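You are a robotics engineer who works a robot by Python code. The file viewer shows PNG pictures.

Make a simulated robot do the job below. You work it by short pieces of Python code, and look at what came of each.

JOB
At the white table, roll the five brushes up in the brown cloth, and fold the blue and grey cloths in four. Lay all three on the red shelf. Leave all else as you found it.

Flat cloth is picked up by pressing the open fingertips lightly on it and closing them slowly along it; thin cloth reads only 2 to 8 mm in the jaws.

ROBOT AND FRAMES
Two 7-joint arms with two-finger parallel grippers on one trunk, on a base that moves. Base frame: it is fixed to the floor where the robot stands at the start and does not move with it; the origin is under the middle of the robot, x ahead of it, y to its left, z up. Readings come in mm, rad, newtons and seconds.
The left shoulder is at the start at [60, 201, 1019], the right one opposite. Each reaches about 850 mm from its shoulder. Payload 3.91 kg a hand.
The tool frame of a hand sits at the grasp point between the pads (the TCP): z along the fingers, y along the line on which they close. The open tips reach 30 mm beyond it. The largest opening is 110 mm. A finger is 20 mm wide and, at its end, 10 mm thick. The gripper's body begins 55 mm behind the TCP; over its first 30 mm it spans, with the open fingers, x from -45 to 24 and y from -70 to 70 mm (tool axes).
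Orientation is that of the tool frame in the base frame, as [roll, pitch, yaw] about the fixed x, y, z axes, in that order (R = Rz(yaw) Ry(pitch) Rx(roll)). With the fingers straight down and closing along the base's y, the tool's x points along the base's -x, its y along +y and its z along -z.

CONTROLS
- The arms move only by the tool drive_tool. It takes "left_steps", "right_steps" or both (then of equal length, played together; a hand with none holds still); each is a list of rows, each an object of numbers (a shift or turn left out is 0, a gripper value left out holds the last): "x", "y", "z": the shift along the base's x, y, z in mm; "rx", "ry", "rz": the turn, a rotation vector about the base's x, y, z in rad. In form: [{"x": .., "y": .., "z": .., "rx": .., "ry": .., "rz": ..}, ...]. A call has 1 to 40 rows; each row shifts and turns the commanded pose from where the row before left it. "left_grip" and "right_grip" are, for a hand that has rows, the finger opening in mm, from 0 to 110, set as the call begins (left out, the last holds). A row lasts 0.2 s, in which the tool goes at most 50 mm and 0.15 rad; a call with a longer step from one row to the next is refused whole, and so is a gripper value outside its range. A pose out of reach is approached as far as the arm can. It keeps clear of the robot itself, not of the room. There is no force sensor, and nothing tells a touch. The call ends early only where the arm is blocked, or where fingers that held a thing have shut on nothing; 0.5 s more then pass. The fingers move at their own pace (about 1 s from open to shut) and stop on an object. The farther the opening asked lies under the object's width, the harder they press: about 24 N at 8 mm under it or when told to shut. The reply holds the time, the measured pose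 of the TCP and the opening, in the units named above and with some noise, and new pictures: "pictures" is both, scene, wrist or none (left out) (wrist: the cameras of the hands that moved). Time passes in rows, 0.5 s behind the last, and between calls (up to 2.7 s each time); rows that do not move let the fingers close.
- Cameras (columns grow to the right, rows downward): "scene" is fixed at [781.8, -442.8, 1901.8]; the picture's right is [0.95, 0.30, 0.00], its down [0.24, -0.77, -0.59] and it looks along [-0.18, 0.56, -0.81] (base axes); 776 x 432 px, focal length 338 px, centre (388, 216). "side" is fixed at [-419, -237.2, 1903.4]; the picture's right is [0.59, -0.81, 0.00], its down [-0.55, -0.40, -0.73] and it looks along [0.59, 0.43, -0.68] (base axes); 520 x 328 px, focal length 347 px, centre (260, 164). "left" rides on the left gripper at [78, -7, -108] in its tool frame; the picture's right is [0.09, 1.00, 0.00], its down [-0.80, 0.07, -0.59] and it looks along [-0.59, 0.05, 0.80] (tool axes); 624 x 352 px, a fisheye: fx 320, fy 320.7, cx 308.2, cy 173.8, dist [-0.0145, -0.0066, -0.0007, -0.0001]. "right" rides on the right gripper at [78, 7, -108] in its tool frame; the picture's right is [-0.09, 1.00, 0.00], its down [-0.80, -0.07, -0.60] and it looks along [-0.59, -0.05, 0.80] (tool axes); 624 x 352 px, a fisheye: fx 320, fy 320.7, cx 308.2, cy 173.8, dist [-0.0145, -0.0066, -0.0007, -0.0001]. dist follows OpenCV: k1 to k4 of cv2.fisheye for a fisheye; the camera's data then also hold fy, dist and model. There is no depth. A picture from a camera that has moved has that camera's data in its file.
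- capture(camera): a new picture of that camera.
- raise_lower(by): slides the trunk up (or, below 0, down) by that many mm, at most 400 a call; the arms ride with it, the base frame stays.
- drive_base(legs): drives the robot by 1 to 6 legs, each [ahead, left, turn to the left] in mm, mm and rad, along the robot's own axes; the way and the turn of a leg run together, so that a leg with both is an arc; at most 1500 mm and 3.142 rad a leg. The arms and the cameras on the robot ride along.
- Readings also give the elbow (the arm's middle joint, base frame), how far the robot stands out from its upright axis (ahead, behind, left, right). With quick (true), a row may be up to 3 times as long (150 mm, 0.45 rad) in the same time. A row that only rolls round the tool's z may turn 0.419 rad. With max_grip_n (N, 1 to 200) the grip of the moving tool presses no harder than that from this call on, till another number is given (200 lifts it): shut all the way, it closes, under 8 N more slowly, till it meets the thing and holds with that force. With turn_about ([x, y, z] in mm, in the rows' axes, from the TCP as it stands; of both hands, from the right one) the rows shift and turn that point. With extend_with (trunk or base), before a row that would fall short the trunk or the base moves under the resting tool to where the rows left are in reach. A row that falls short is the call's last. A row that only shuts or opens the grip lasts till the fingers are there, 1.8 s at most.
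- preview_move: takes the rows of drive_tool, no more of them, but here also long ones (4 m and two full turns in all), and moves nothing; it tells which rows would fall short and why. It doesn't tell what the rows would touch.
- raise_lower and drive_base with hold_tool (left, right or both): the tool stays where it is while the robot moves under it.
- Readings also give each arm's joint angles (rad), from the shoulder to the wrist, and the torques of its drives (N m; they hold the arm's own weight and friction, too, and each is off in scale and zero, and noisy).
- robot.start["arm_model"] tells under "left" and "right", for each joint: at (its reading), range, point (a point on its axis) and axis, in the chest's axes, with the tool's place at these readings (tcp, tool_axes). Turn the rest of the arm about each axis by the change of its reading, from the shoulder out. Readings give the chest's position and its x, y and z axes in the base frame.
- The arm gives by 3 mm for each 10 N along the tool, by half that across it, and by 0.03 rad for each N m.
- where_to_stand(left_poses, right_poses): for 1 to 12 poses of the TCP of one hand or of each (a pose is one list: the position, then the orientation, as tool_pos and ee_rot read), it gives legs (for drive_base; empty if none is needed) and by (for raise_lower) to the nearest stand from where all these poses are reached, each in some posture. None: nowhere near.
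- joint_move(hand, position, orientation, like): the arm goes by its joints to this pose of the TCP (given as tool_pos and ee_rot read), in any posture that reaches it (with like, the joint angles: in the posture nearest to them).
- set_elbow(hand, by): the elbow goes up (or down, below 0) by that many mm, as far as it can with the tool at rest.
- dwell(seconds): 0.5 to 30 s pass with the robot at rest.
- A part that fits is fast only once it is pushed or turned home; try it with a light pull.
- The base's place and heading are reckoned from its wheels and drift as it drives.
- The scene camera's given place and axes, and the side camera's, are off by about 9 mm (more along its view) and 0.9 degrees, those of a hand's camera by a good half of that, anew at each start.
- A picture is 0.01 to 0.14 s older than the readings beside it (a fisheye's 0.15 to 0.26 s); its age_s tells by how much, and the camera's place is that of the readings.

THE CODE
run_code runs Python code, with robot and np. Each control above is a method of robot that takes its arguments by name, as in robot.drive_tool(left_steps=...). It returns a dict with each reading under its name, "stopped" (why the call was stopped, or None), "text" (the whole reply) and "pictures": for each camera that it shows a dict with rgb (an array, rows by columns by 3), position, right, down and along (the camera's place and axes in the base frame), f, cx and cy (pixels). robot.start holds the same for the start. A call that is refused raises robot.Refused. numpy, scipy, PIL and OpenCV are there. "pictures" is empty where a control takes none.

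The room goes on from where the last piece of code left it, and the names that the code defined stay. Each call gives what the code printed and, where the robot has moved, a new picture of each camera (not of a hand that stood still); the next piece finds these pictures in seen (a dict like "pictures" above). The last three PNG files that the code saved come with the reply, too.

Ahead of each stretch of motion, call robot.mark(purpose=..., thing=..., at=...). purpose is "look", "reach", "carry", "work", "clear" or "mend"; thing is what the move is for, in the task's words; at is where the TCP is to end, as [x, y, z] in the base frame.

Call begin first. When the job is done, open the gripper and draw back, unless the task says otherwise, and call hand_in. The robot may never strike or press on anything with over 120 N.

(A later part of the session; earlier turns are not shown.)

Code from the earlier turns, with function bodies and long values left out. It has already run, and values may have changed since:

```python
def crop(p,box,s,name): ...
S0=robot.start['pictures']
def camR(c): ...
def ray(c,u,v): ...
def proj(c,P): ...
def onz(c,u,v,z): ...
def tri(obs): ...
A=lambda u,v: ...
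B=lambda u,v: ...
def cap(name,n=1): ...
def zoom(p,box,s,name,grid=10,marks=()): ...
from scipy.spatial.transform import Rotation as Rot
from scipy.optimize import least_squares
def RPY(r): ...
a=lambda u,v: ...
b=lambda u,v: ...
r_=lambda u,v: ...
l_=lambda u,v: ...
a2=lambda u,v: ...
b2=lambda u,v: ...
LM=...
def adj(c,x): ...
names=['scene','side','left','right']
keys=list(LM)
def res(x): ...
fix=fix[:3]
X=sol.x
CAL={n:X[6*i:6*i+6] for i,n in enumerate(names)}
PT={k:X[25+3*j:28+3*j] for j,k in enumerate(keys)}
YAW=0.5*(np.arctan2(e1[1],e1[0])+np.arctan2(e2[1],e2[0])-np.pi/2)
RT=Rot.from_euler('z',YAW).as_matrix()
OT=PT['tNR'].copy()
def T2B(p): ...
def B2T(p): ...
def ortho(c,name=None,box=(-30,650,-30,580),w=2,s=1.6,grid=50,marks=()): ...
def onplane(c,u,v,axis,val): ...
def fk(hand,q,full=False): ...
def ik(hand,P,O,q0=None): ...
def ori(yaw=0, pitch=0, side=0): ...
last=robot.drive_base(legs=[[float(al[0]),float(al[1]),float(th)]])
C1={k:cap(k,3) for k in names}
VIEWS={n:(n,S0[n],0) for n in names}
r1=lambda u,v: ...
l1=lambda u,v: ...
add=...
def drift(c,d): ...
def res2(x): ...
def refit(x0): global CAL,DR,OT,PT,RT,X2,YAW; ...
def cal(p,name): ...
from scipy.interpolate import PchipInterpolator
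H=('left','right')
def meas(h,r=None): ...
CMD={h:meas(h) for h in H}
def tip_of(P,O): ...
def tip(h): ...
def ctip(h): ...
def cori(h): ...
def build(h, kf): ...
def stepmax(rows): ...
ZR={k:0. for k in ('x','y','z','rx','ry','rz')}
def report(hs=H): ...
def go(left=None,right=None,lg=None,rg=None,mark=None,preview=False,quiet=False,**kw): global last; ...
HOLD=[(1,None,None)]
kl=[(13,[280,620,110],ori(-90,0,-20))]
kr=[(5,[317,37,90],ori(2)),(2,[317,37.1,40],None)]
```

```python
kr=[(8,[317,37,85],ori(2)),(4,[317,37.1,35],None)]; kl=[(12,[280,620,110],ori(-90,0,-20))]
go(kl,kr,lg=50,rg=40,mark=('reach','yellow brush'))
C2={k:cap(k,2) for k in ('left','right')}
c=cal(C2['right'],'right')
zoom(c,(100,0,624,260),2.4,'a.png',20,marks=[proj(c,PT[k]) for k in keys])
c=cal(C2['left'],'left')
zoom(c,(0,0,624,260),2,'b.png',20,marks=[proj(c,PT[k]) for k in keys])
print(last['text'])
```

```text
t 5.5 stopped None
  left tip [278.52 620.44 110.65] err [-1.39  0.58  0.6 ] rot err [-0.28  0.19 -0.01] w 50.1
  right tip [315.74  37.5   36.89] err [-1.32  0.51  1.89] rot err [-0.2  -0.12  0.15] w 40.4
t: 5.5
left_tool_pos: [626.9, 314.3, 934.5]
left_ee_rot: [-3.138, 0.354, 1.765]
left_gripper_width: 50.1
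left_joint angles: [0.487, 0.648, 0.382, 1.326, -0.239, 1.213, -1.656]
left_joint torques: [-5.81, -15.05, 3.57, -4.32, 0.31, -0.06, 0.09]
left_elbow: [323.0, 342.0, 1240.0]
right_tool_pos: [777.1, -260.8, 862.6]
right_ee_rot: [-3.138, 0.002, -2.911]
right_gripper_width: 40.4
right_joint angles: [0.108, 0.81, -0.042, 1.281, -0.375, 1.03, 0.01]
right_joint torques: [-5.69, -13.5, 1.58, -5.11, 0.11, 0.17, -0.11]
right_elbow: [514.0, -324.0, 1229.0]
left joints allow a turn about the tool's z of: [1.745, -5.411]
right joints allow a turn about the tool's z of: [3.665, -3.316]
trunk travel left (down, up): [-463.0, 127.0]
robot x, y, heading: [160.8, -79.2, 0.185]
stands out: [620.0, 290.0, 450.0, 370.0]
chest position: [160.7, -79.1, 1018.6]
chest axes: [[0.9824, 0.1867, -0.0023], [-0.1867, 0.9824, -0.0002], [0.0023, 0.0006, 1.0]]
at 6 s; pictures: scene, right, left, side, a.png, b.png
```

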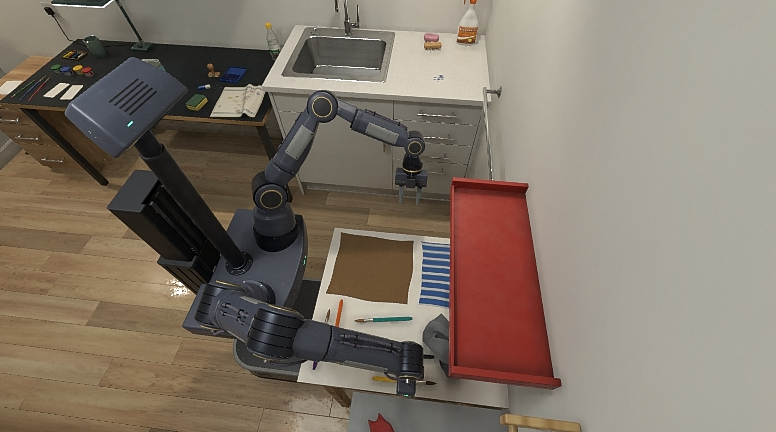

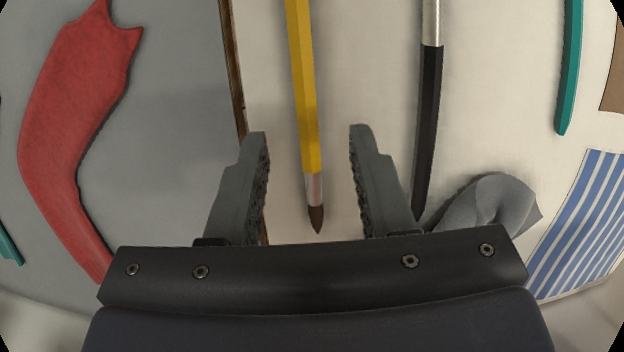

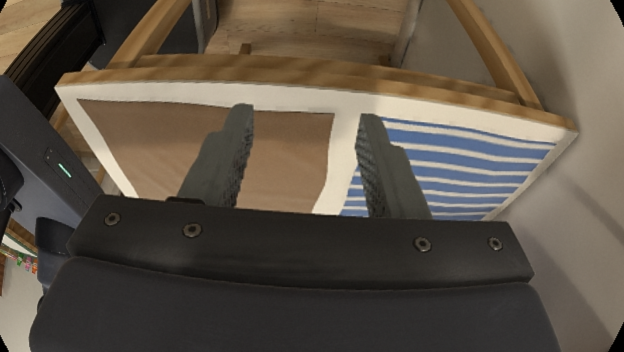

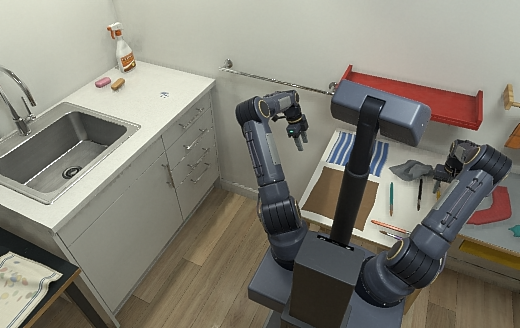

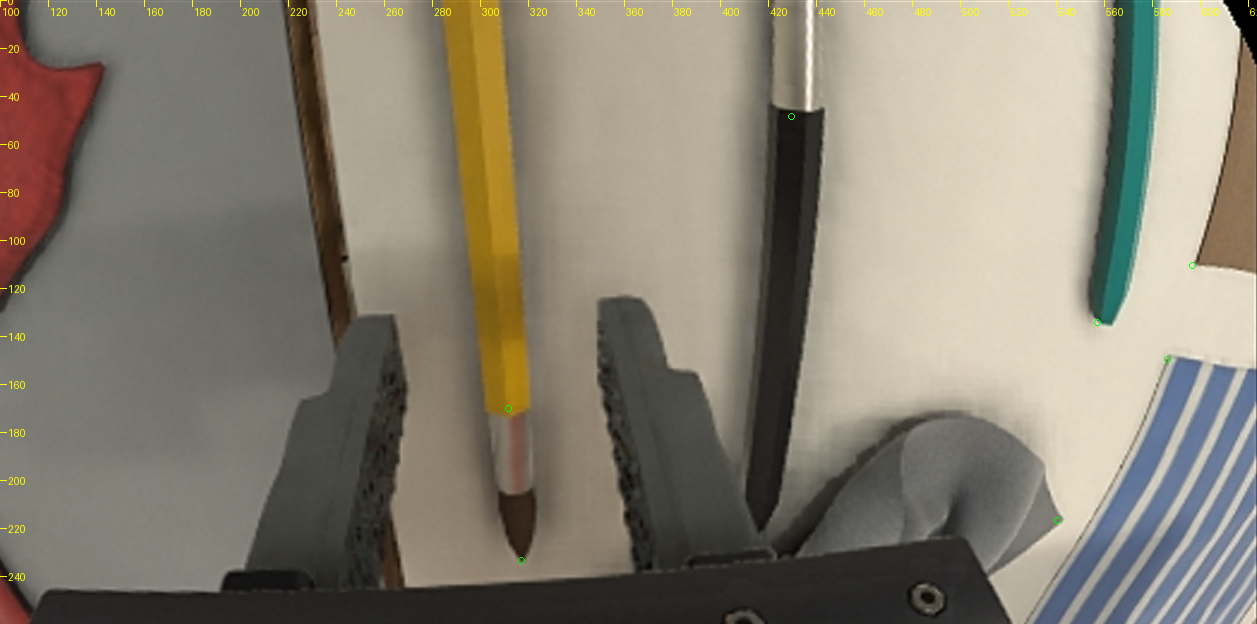

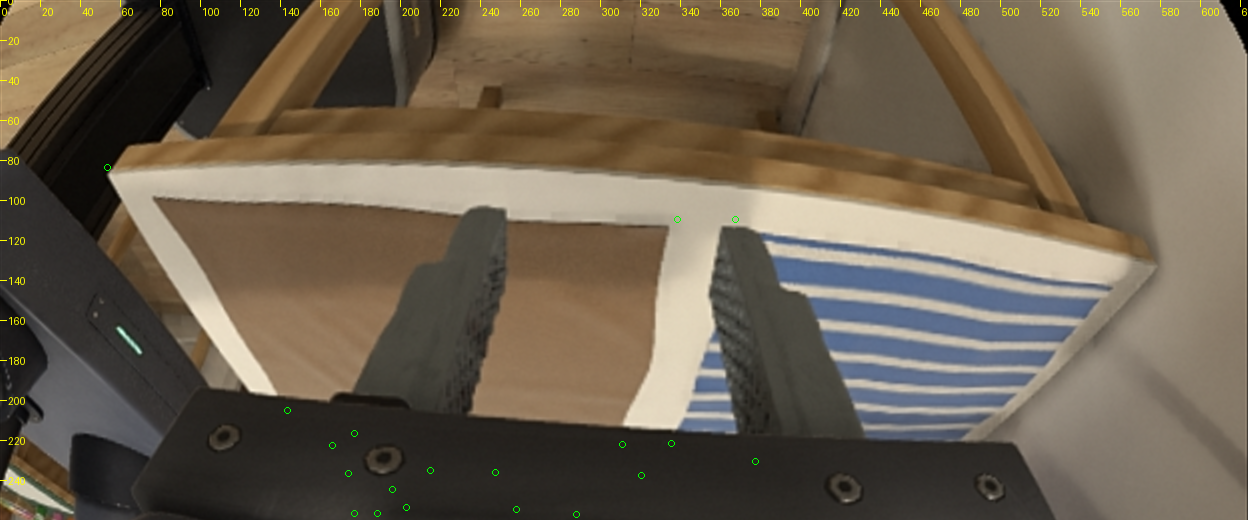

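```python
VIEWS['right2']=('right',C2['right'],1); VIEWS['left2']=('left',C2['left'],1)
r2=lambda u,v:('right2',100+u/2.4,v/2.4); l2=lambda u,v:('left2',u/2,v/2)
add={'yF':[r2(508,411)],'yT':[r2(522,562)],'kF':[r2(797,110)],'tE':[r2(1102,323)],'brFR':[r2(1196,264)],'blNR':[r2(1168,356)],'gC':[r2(1063,520)],'tNL':[l2(108,175)],'brFL':[l2(668,226)]}
for k,v in add.items(): LM[k][1].extend(v)
refit(X2)
print(YAW,OT)
for k in keys: print(k,B2T(PT[k]))
print(tip('right'),ctip('right'))
c=cal(C2['left'],'left'); print('brNL',onplane(c,153/2,198/2,2,2),'blFL',onplane(c,1113/2,287/2,2,2),'tFL',onplane(c,1158/2,262/2,2,0))
c=cal(C2['right'],'right'); print('black end',onplane(c,100+757/2.4,530/2.4,2,6))
ortho(c,'a.png',box=(240,450,0,140),w=6,s=5,grid=20)
```

```text
cost 122.97330063794777 171 h 797.6113762245899 0.756877957813612 drift [-1.96 -1.62] 0.0031883154595074383
scene [ 0.85  3.23 -3.51] [-0.91  0.13 -0.11]
side [ 2.85  1.3  12.47] [-0.38 -0.55  0.32]
left [3.08 3.6  4.13] [ 0.26 -0.6  -0.08]
right [-1.38 -3.84 -1.51] [0.32 0.66 0.01]
0.19615209421774182 [ 474.7  -358.71  797.61]
tNL [ -1.43 550.21   0.27]
tNR [ 0.    0.   -0.05]
tFR [618.8   -1.61  -0.16]
brNR [ 24.39 280.3    1.98]
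brFR [306.04 273.62   1.95]
brFL [309.6  523.27   2.34]
blNL [337.52 527.45   1.97]
blNR [344.21 279.12   0.89]
oE [ 83.85 263.12   7.69]
oT [86.92 72.57  7.17]
oF [ 85.62 132.62   8.03]
pT [ 50.65 227.02   6.55]
pE [41.99 36.25  7.55]
pF [ 47.59 166.49   8.84]
tT [138.05 196.18   7.06]
tE [327.13 225.09   7.08]
tF [199.09 206.     6.68]
kT [211.22 103.07   6.17]
kF [272.4  106.42   6.83]
yE [220.72  33.68   6.32]
yT [410.94  40.08   6.52]
yF [351.88  38.04   7.13]
gC [419.3  254.89   2.19]
sLF [403.16 544.69 351.24]
sLB [622.48 546.15 351.32]
sRB [621.97  17.86 351.44]
sRF [399.69  18.46 351.54]
[315.75  36.99  34.99] [317.    36.58  33.1 ]
brNL [ 27.63 531.79   2.  ] blFL [590.83 524.99   2.  ] tFL [614.96 552.62   0.  ]
black end [403.39 115.04   6.  ]
at 6 s; pictures: a.png
```

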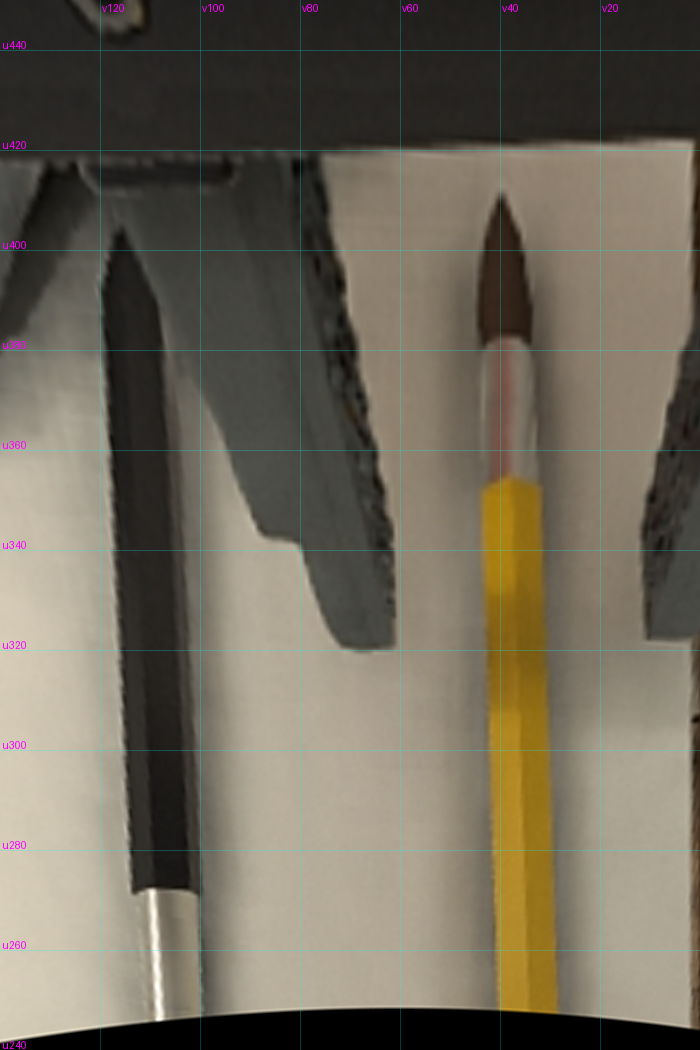

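```python
go(right=[(3,[317,36.3,1.5],ori(2))],mark=('reach','yellow brush'))
go(right=HOLD,rg=2)
print(last['right_joint torques'])
```

```text
t 6.5 stopped None
  right tip [315.8   36.77   2.59] err [-1.26  0.58  1.09] rot err [-0.2  -0.12 -0.03] w 40.4
t 7.5 stopped None
  right tip [315.77  36.81   2.99] err [-1.24  0.68  1.49] rot err [-0.32 -0.01 -0.03] w 12.4
[-5.07, -14.28, 1.4, -4.43, 0.04, 0.14, -0.15]
at 8 s; pictures: scene, right, side
```

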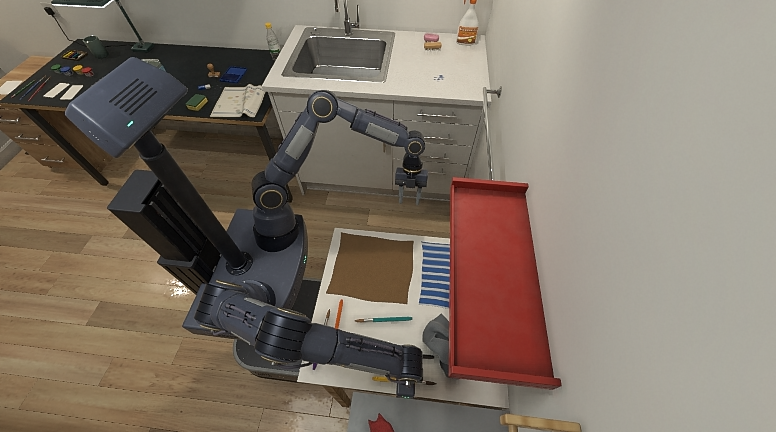

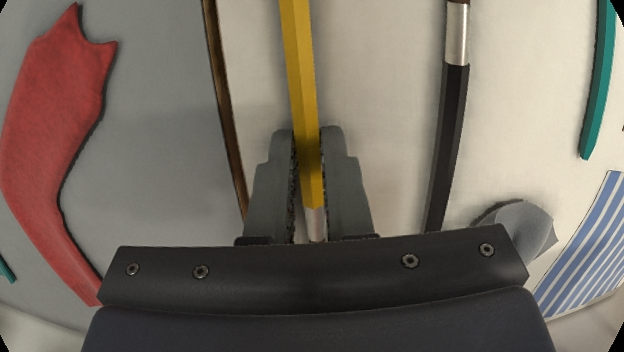

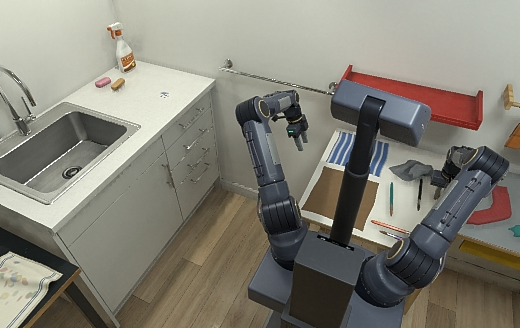

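```python
def rebase(h,e=None):
    P,O=meas(h); CMD[h]=((CMD[h][0]+RT@np.array(e)) if e is not None else P, CMD[h][1])
rebase('right',[-1.25,.6,1.3]); rebase('left',[-1.3,.6,.8])
kr=[(3,[312,45,60],ori(6)),(12,[232,390,50],ori(87)),(3,[231,397,5.5],ori(88.8))]
go(right=kr,mark=('carry','yellow brush'))
```

```text
Traceback (most recent call last):
  File "code17", line 6, in <module>
    go(right=kr,mark=('carry','yellow brush'))
    ~~^^^^^^^^^^^^^^^^^^^^^^^^^^^^^^^^^^^^^^^^
  File "code13", line 45, in go
    last=robot.drive_tool(**args,**kw)
Refused: row 8 steps farther than a row can; nothing moved
at 8 s; pictures: scene, side
```

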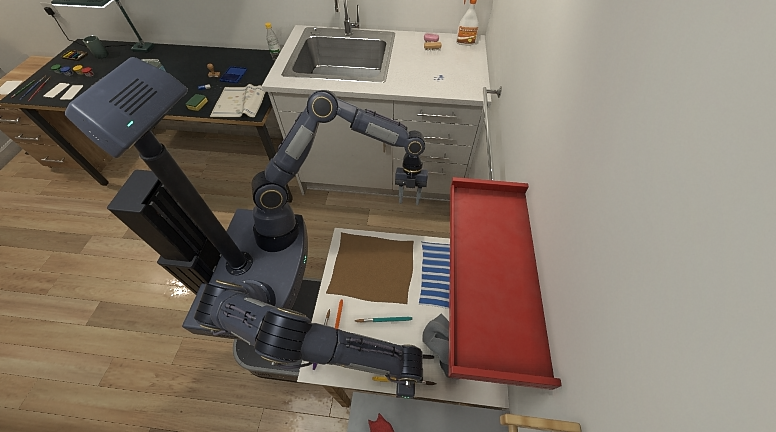

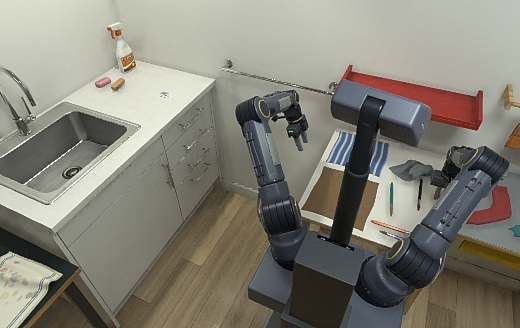

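```python
_go=go
def stretch(left,right):
    K={h:[list(k) for k in kf] for h,kf in (('left',left),('right',right)) if kf is not None}
    for it in range(60):
        bad=None
        for h,kf in K.items():
            rows,_=build(h,kf); m=[max(np.linalg.norm([r['x'],r['y'],r['z']])/49,np.linalg.norm([r['rx'],r['ry'],r['rz']])/.147) for r in rows]
            if max(m)>1: bad=(h,int(np.searchsorted(np.cumsum([k[0] for k in kf]),np.argmax(m)+1))); break
        if bad is None: break
        same=len(K)==2 and [k[0] for k in K['left']]==[k[0] for k in K['right']]
        for h in (K if same else [bad[0]]): K[h][bad[1]][0]+=1
    return K.get('left'),K.get('right')
def go(left=None,right=None,**kw):
    l,r=stretch(left,right); return _go(l,r,**kw)
go(right=kr,mark=('carry','yellow brush'))
```

```text
t 11.9 stopped None
  right tip [230.74 397.96   5.19] err [-0.22  0.96 -0.31] rot err [ 0.    0.09 -0.25] w 12.4
at 12 s; pictures: scene, right, side
```

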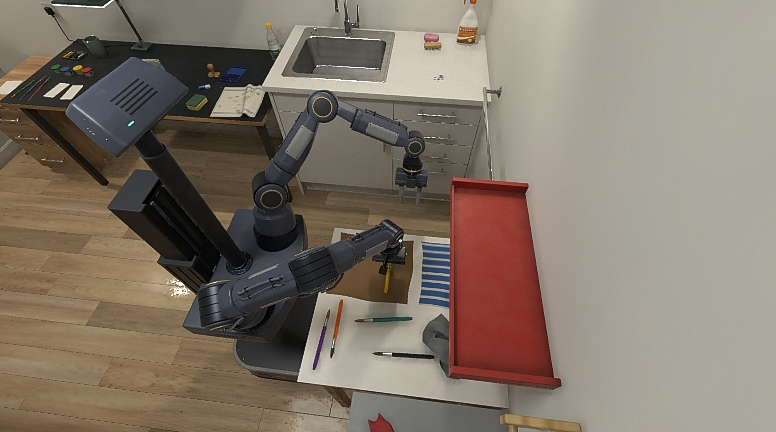

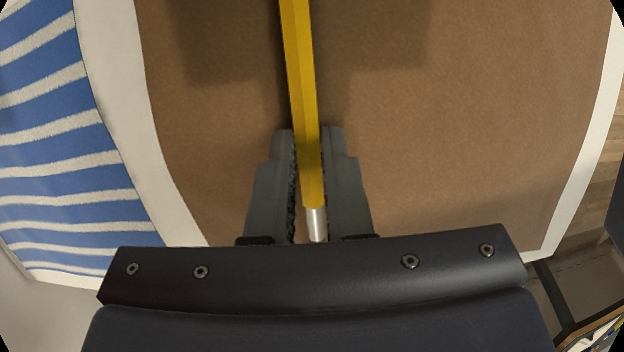

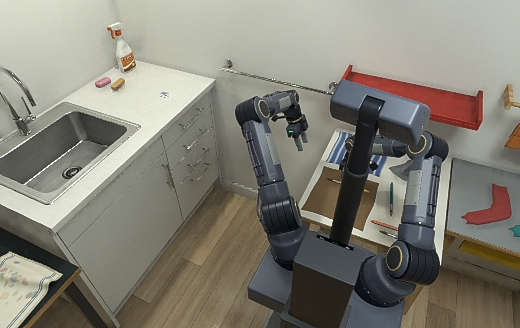

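```python
go(right=[(1,None,None)],rg=36,mark=('clear','yellow brush'),quiet=True)
go(right=[(3,[233,392,50],ori(86)),(12,[306,113,50],ori(6)),(3,[307.3,108.8,2.5],ori(3.6))],mark=('reach','black brush'))
c=cal(cap('right'),'right'); ortho(c,'a.png',box=(220,420,40,260),w=6,s=4,grid=20)
c=cal(cap('scene',2),'scene'); ortho(c,'b.png',box=(0,450,200,560),w=6,s=2.4)
```

```text
t 17.1 stopped None
  right tip [307.01 109.14   2.49] err [-0.16  0.24 -0.01] rot err [0.19 0.24 0.38] w 36.4
at 17 s; pictures: scene, right, side, a.png, b.png
```

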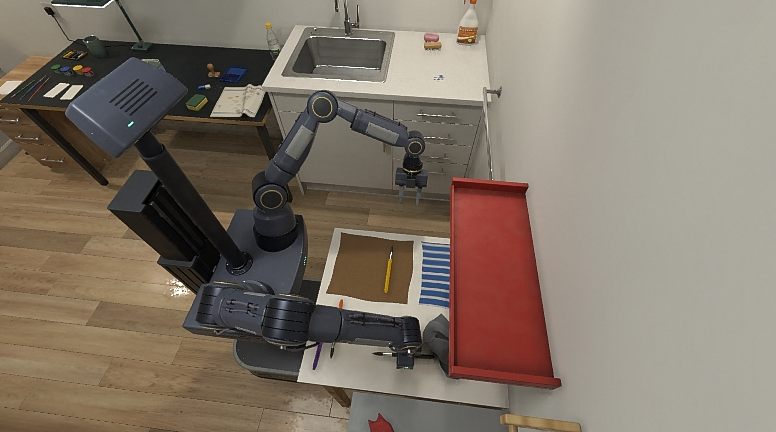

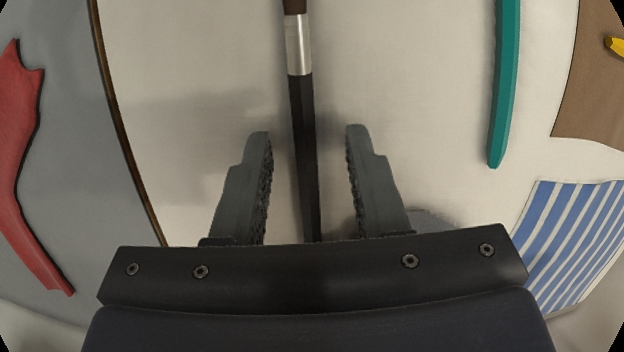

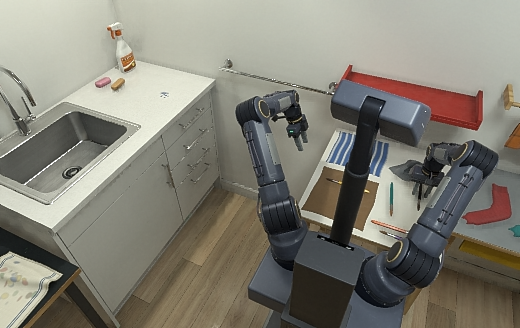

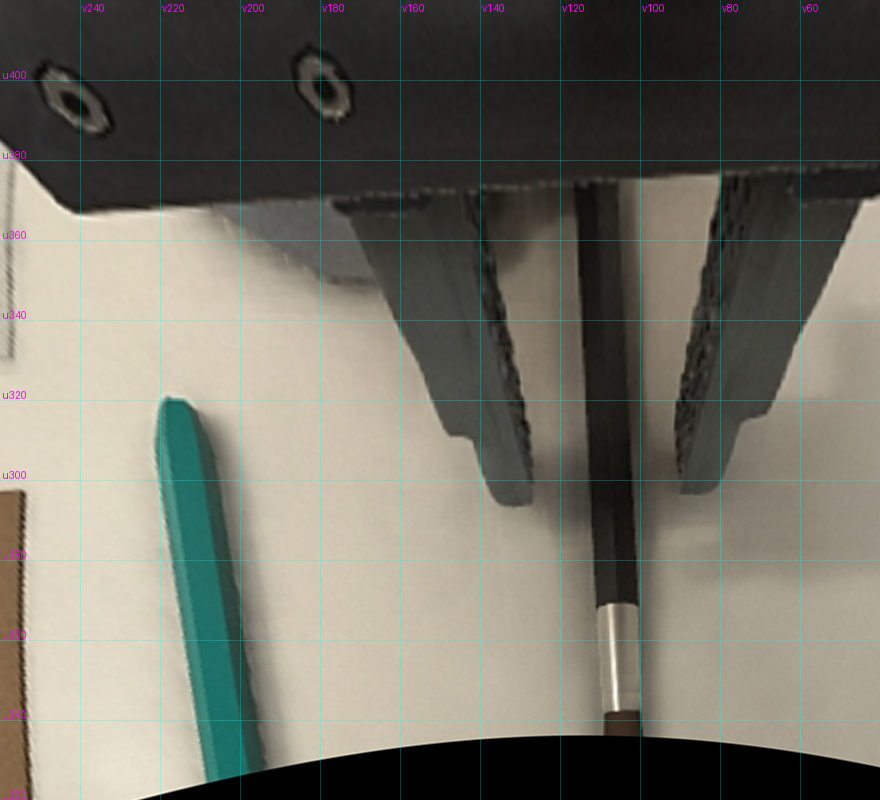

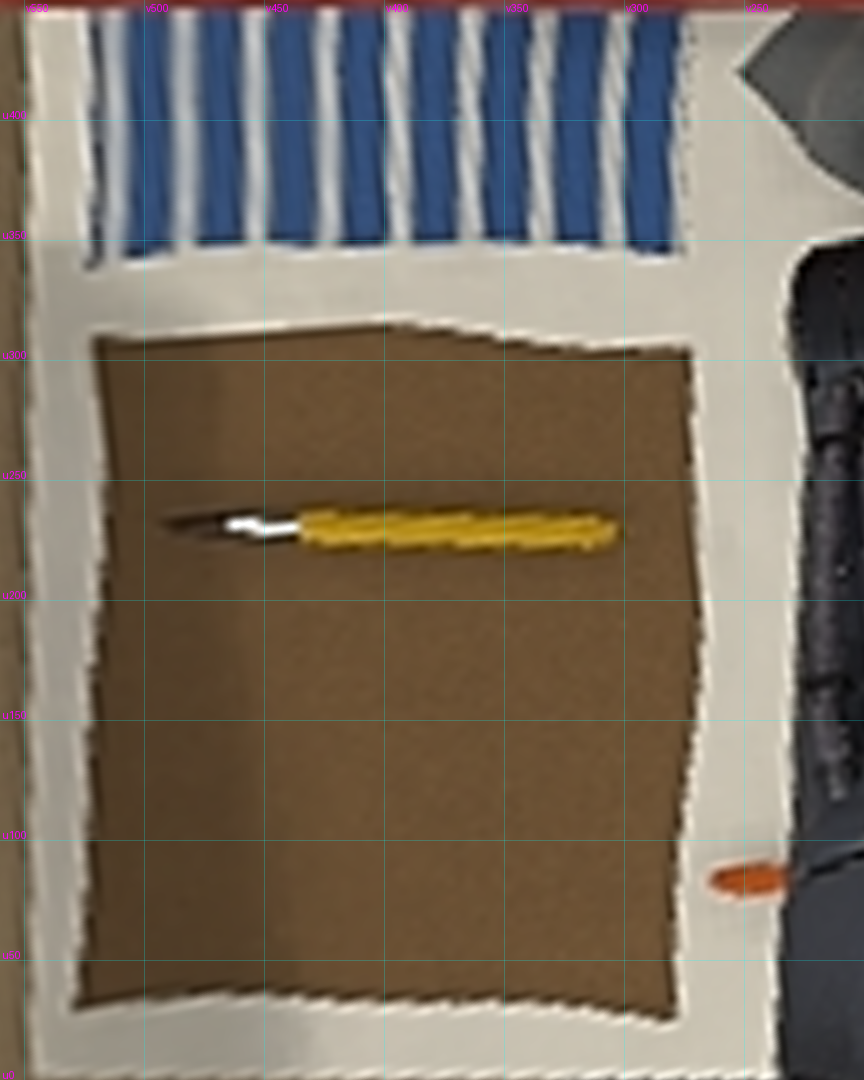

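```python
c=cal(cap('right'),'right'); print(c['age_s'],B2T(c['position']))
zoom(c,(200,0,624,240),2.8,'a.png',20,marks=[proj(c,PT[k]) for k in keys])
```

```text
0.221 [225.37 108.4  139.43]
at 17 s; pictures: a.png
```

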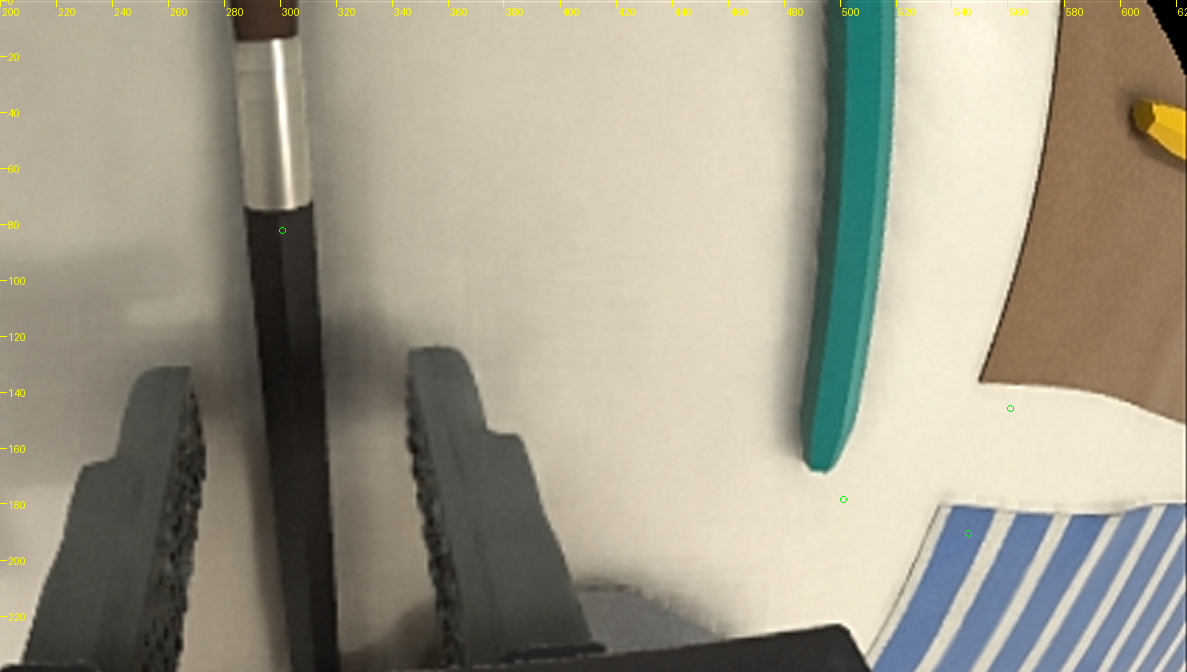

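```python
go(right=HOLD,rg=2,mark=('reach','black brush'))
C3=cap('right',2); c=cal(C3,'right'); print(c['age_s'],B2T(c['position']))
zoom(c,(200,0,624,240),2.8,'a.png',20,marks=[proj(c,PT[k]) for k in keys])
```

```text
t 17.8 stopped None
  right tip [306.78 109.36   3.19] err [-0.51  0.51  0.69] rot err [0.09 0.01 0.03] w 12.4
0.241 [224.58 109.09 139.82]
at 18 s; pictures: scene, right, side, a.png
```

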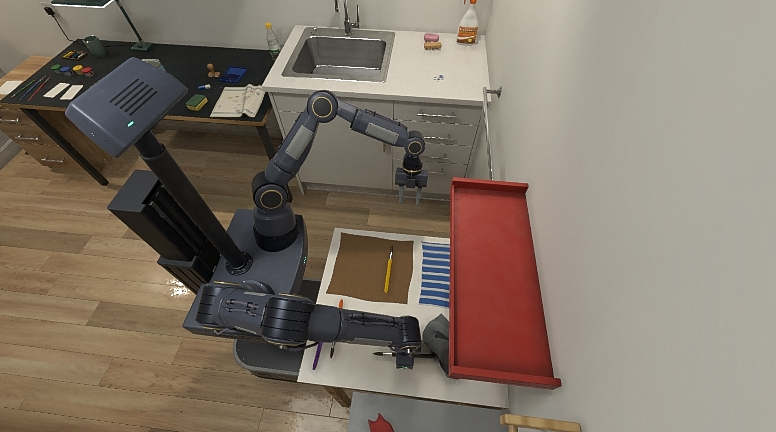

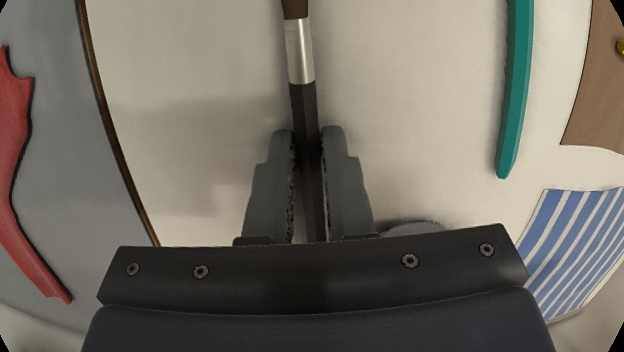

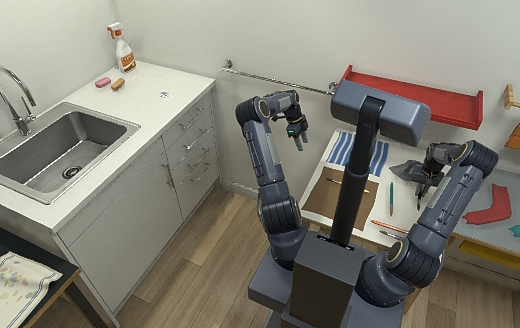

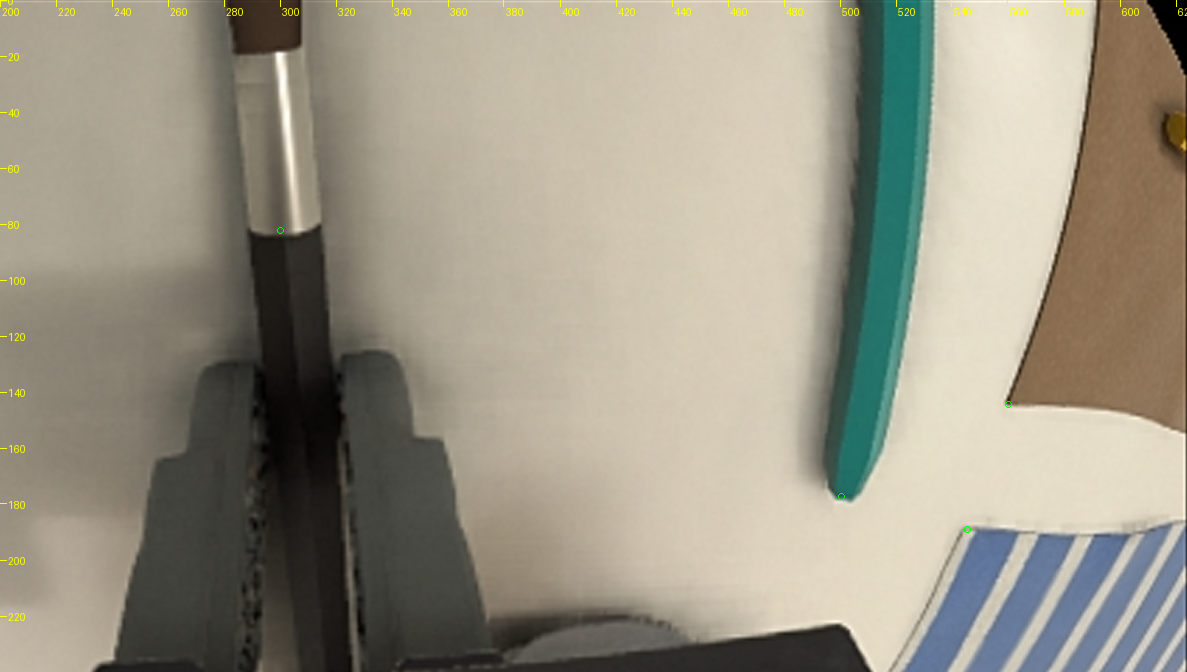

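```python
for k in keys: LM[k]=(LM[k][0],[o for o in LM[k][1] if o[0] not in('right2',)])
VIEWS['right3']=('right',C3,1); r3=lambda u,v:('right3',200+u/2.8,v/2.8)
for k,v in {'tE':[r3(845,498)],'brFR':[r3(1007,405)],'blNR':[r3(964,528)]}.items(): LM[k][1].extend(v)
refit(X2); print(YAW,OT)
for k in ('tT','tE','oE','oT','pE','pT'): print(k,B2T(PT[k]))
from scipy.interpolate import CubicHermiteSpline
def ease(ts,Y):
    Y=np.array(Y); d=PchipInterpolator(ts,Y).derivative()(ts); d[0]=0; d[-1]=0
    return CubicHermiteSpline(ts,Y,d)
def build(h,kf):
    P0,O0=CMD[h]; ts=[0]; ps=[tip_of(P0,O0)]; Os=[RT.T@O0]
    for n,p,o in kf:
        ts.append(ts[-1]+n); ps.append(np.array(ps[-1] if p is None else p,float)); Os.append(Os[-1] if o is None else o)
    rv=[Rot.from_matrix(o@Os[0].T).as_rotvec() for o in Os]
    t=np.arange(ts[-1]+1); pp=ease(ts,ps)(t); rr=ease(ts,rv)(t)
    rows=[]; Pp,Op=P0,O0
    for i in range(1,len(t)):
        O=RT@Rot.from_rotvec(rr[i]).as_matrix()@Os[0]; P=T2B(pp[i])-30*O[:,2]
        d=P-Pp; w=Rot.from_matrix(O@Op.T).as_rotvec()
        rows.append({k:round(float(x),5) if abs(x)>1e-5 else 0. for k,x in zip(('x','y','z','rx','ry','rz'),np.r_[d,w])}); Pp,Op=P,O
    return rows,(Pp,Op)
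print(tip('right'))
go(right=[(3,[303,115,55],ori(8)),(11,[205,390,48],ori(86)),(4,[203.8,396.5,ctip('right')[2]+2.8],ori(88.8))],mark=('carry','black brush'))
```

```text
cost 120.73484675640849 163 h 797.2731849243866 0.7589248787805638 drift [-2.03 -1.69] 0.0030835791377088846
scene [ 1.02  2.98 -3.53] [-0.93  0.12 -0.13]
side [ 3.01  1.47 12.51] [-0.38 -0.56  0.3 ]
left [2.98 3.58 4.28] [ 0.26 -0.56 -0.09]
right [-1.24 -3.96 -1.9 ] [ 0.26  0.6  -0.03]
0.19632575230800053 [ 474.73 -358.9   797.27]
tT [138.2  196.32   7.09]
tE [327.17 225.77   7.59]
oE [ 83.95 263.26   7.72]
oT [87.06 72.67  7.16]
pE [42.09 36.31  7.52]
pT [ 50.74 227.16   6.57]
[306.81 109.5    3.53]
t 22.3 stopped None
  right tip [203.28 397.12   5.53] err [-0.47  0.56 -0.11] rot err [ 0.12  0.09 -0.03] w 12.4
at 22 s; pictures: scene, right, side
```

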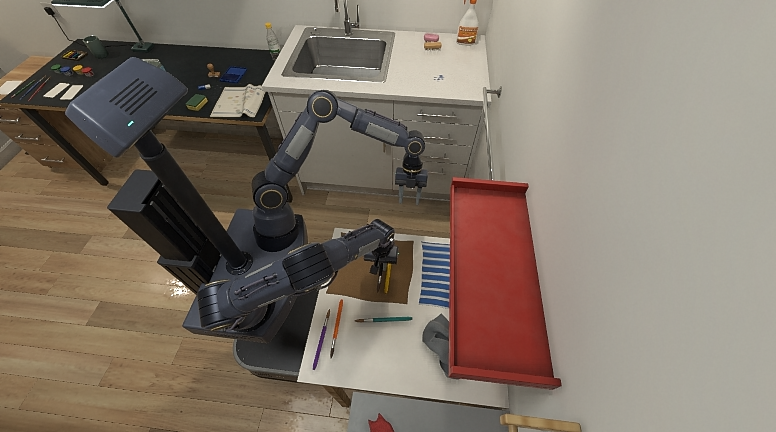

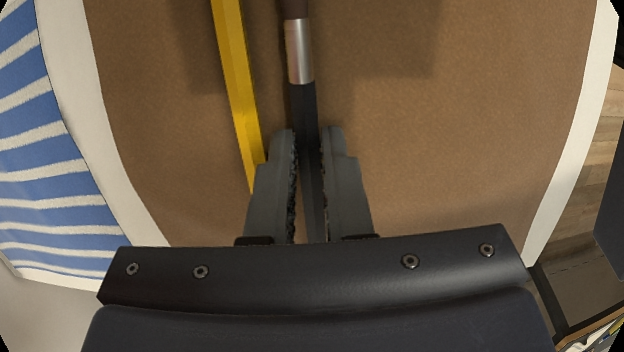

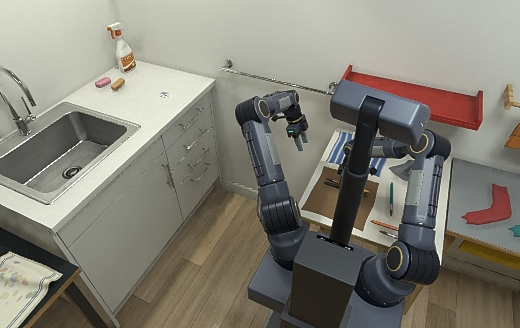

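```python
go(right=[(1,None,None),(3,[204,395,36],None)],rg=17.5,mark=('clear','black brush'),quiet=True)
c=cal(cap('right'),'right'); ortho(c,'a.png',box=(150,290,300,480),w=8,s=5,grid=10)
go(right=[(11,[231,215,42],ori(12)),(4,[232.8,211,3.5],ori(8.9))],rg=36,mark=('reach','teal brush'))
go(right=HOLD,rg=2)
c=cal(cap('scene',2),'scene'); ortho(c,'b.png',box=(150,330,260,540),w=8,s=4,grid=20)
```

```text
t 27.8 stopped None
  right tip [232.2  211.87   4.03] err [-0.54  0.86  0.53] rot err [0.   0.12 0.34] w 36.4
t 28.7 stopped None
  right tip [232.22 211.39   4.23] err [-0.52  0.45  0.73] rot err [-0.11  0.1  -0.12] w 12.4
at 29 s; pictures: scene, right, side, a.png, b.png
```

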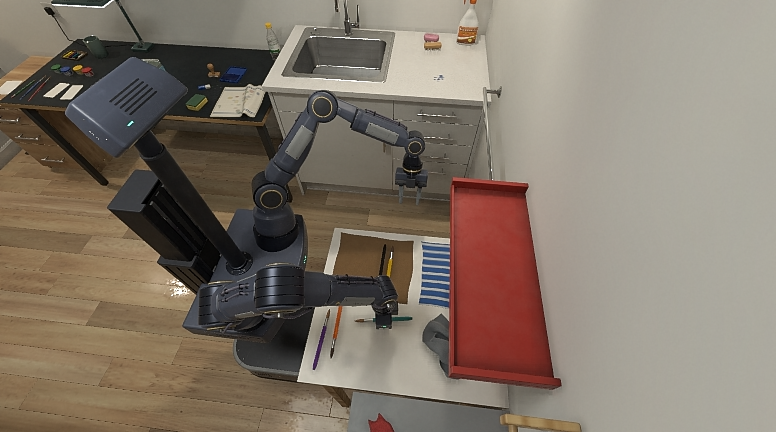

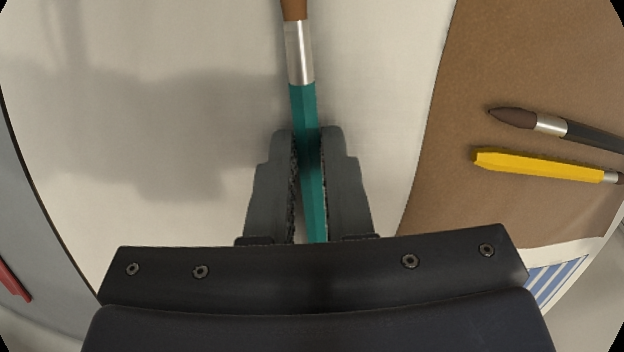

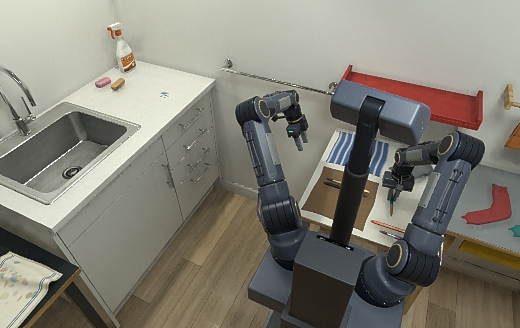

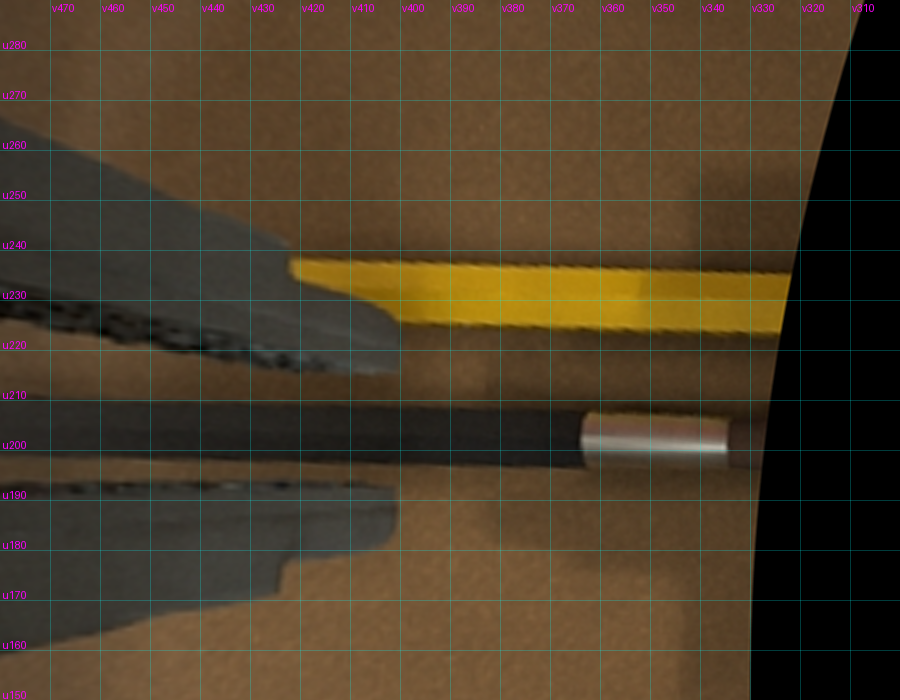

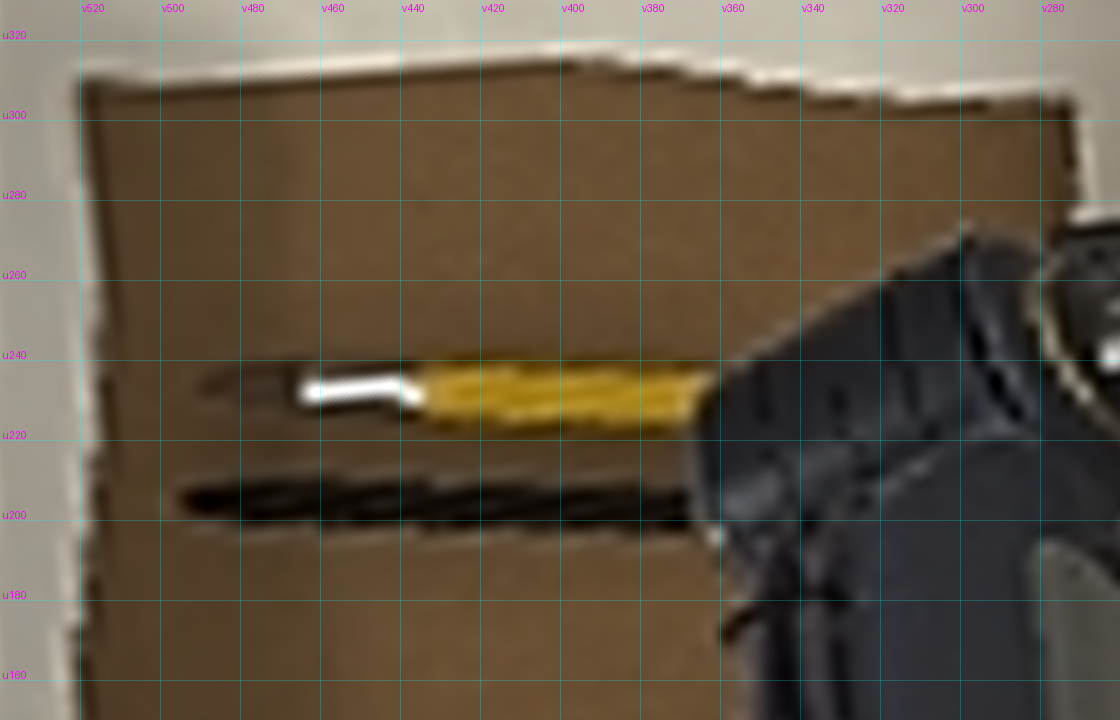

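```python
go(right=[(3,[231,219,48],ori(14)),(10,[218,390,48],ori(86)),(4,[217.7,396.5,16.5],ori(88.8))],mark=('carry','teal brush'))
go(right=HOLD,rg=20,mark=('clear','teal brush'),quiet=True)
c=cal(cap('right'),'right'); ortho(c,'a.png',box=(150,290,300,480),w=8,s=5,grid=10)
go(right=[(3,[214,388,48],None),(7,[88,174,42],ori(91)),(4,[86,167.5,3],ori(91))],rg=32,mark=('reach','orange brush'))
c=cal(cap('scene',2),'scene'); ortho(c,'b.png',box=(150,330,260,540),w=8,s=4,grid=20)
```

```text
t 33.0 stopped None
  right tip [217.34 397.32  16.43] err [-0.25  0.81 -0.07] rot err [0.   0.21 0.08] w 12.4
t 37.1 stopped None
  right tip [ 85.36 168.56   4.23] err [-0.75  0.9   1.23] rot err [ 0.29 -0.2   0.06] w 32.5
at 37 s; pictures: scene, right, side, a.png, b.png
```

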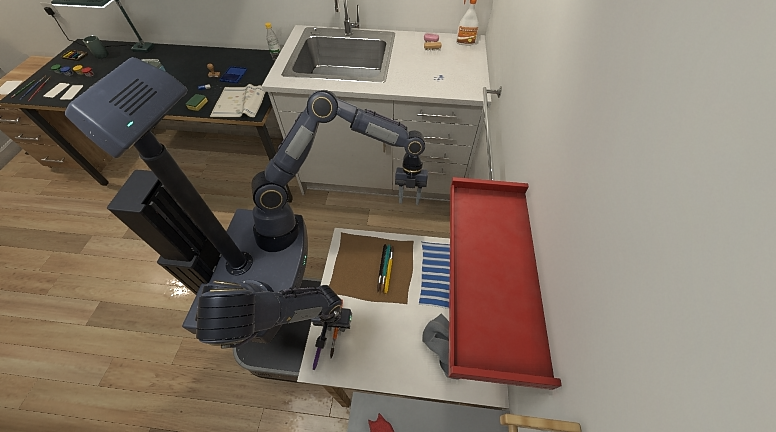

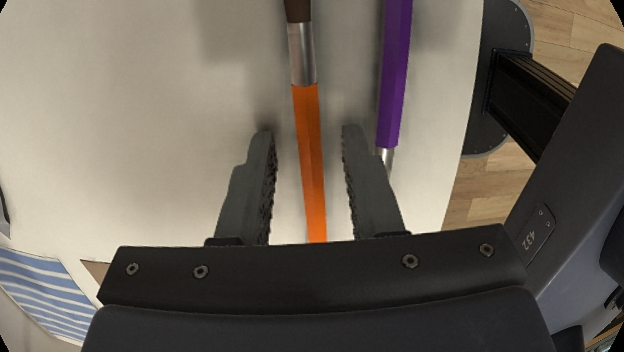

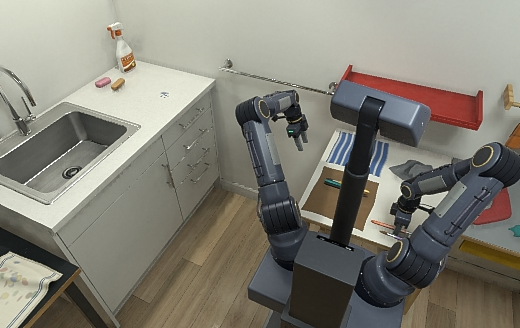

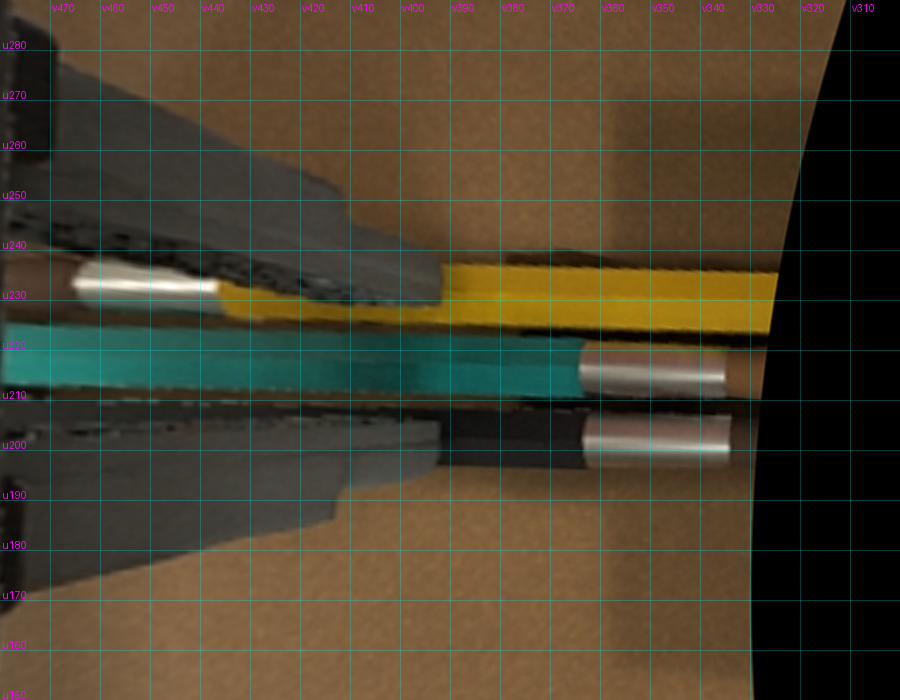

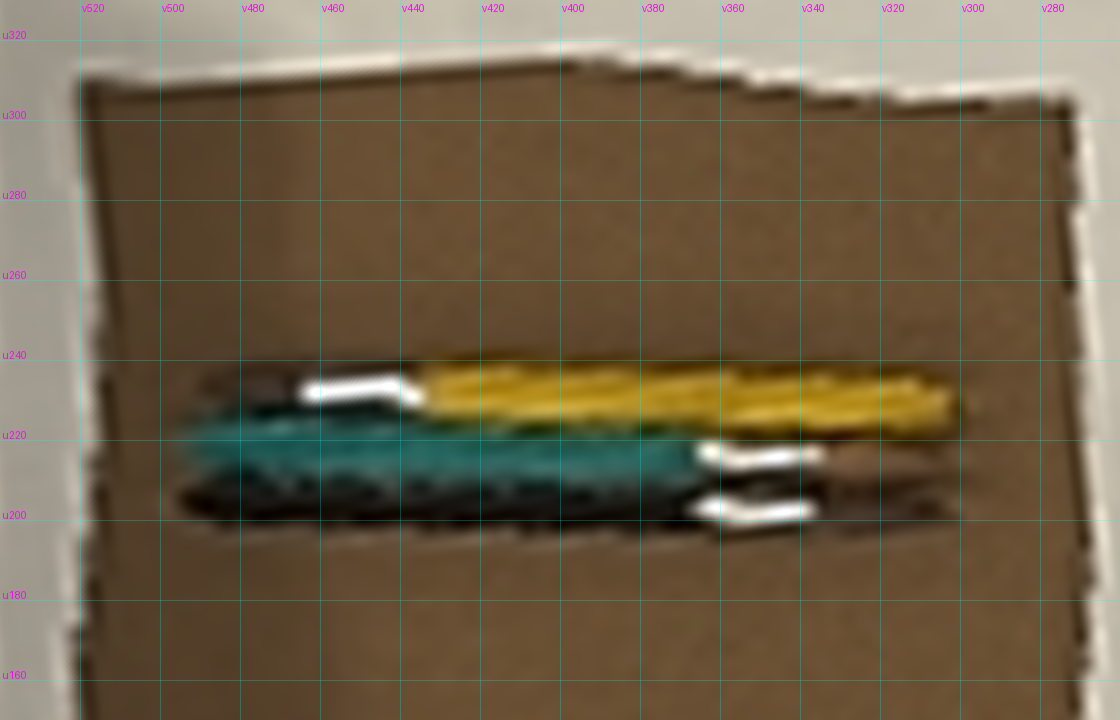

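```python
go(right=HOLD,rg=2,mark=('reach','orange brush'))
go(right=[(3,[90,175,48],None),(7,[221,390,52],ori(88.8)),(4,[224.7,396.5,18.3],ori(88.8))],mark=('carry','orange brush'))
go(right=HOLD,rg=20,mark=('clear','orange brush'),quiet=True)
c=cal(cap('right'),'right'); ortho(c,'a.png',box=(150,290,300,480),w=16,s=5,grid=10)
go(right=[(3,[220,388,55],None),(8,[50,139,45],ori(87.4)),(4,[47,131,3.8],ori(87.4))],rg=34,mark=('reach','purple brush'))
c=cal(cap('scene',2),'scene'); ortho(c,'b.png',box=(150,330,260,540),w=12,s=4,grid=20)
```

```text
t 37.9 stopped None
  right tip [ 85.32 168.59   3.73] err [-0.73  1.    0.73] rot err [ 0.17 -0.09  0.06] w 12.4
t 41.2 stopped None
  right tip [224.48 397.91  18.93] err [-0.21  1.35  0.63] rot err [0.12 0.02 0.25] w 12.4
t 45.6 stopped None
  right tip [ 46.34 131.61   4.63] err [-0.5   0.45  0.83] rot err [0.3  0.31 0.16] w 34.5
at 46 s; pictures: scene, right, side, a.png, b.png
```

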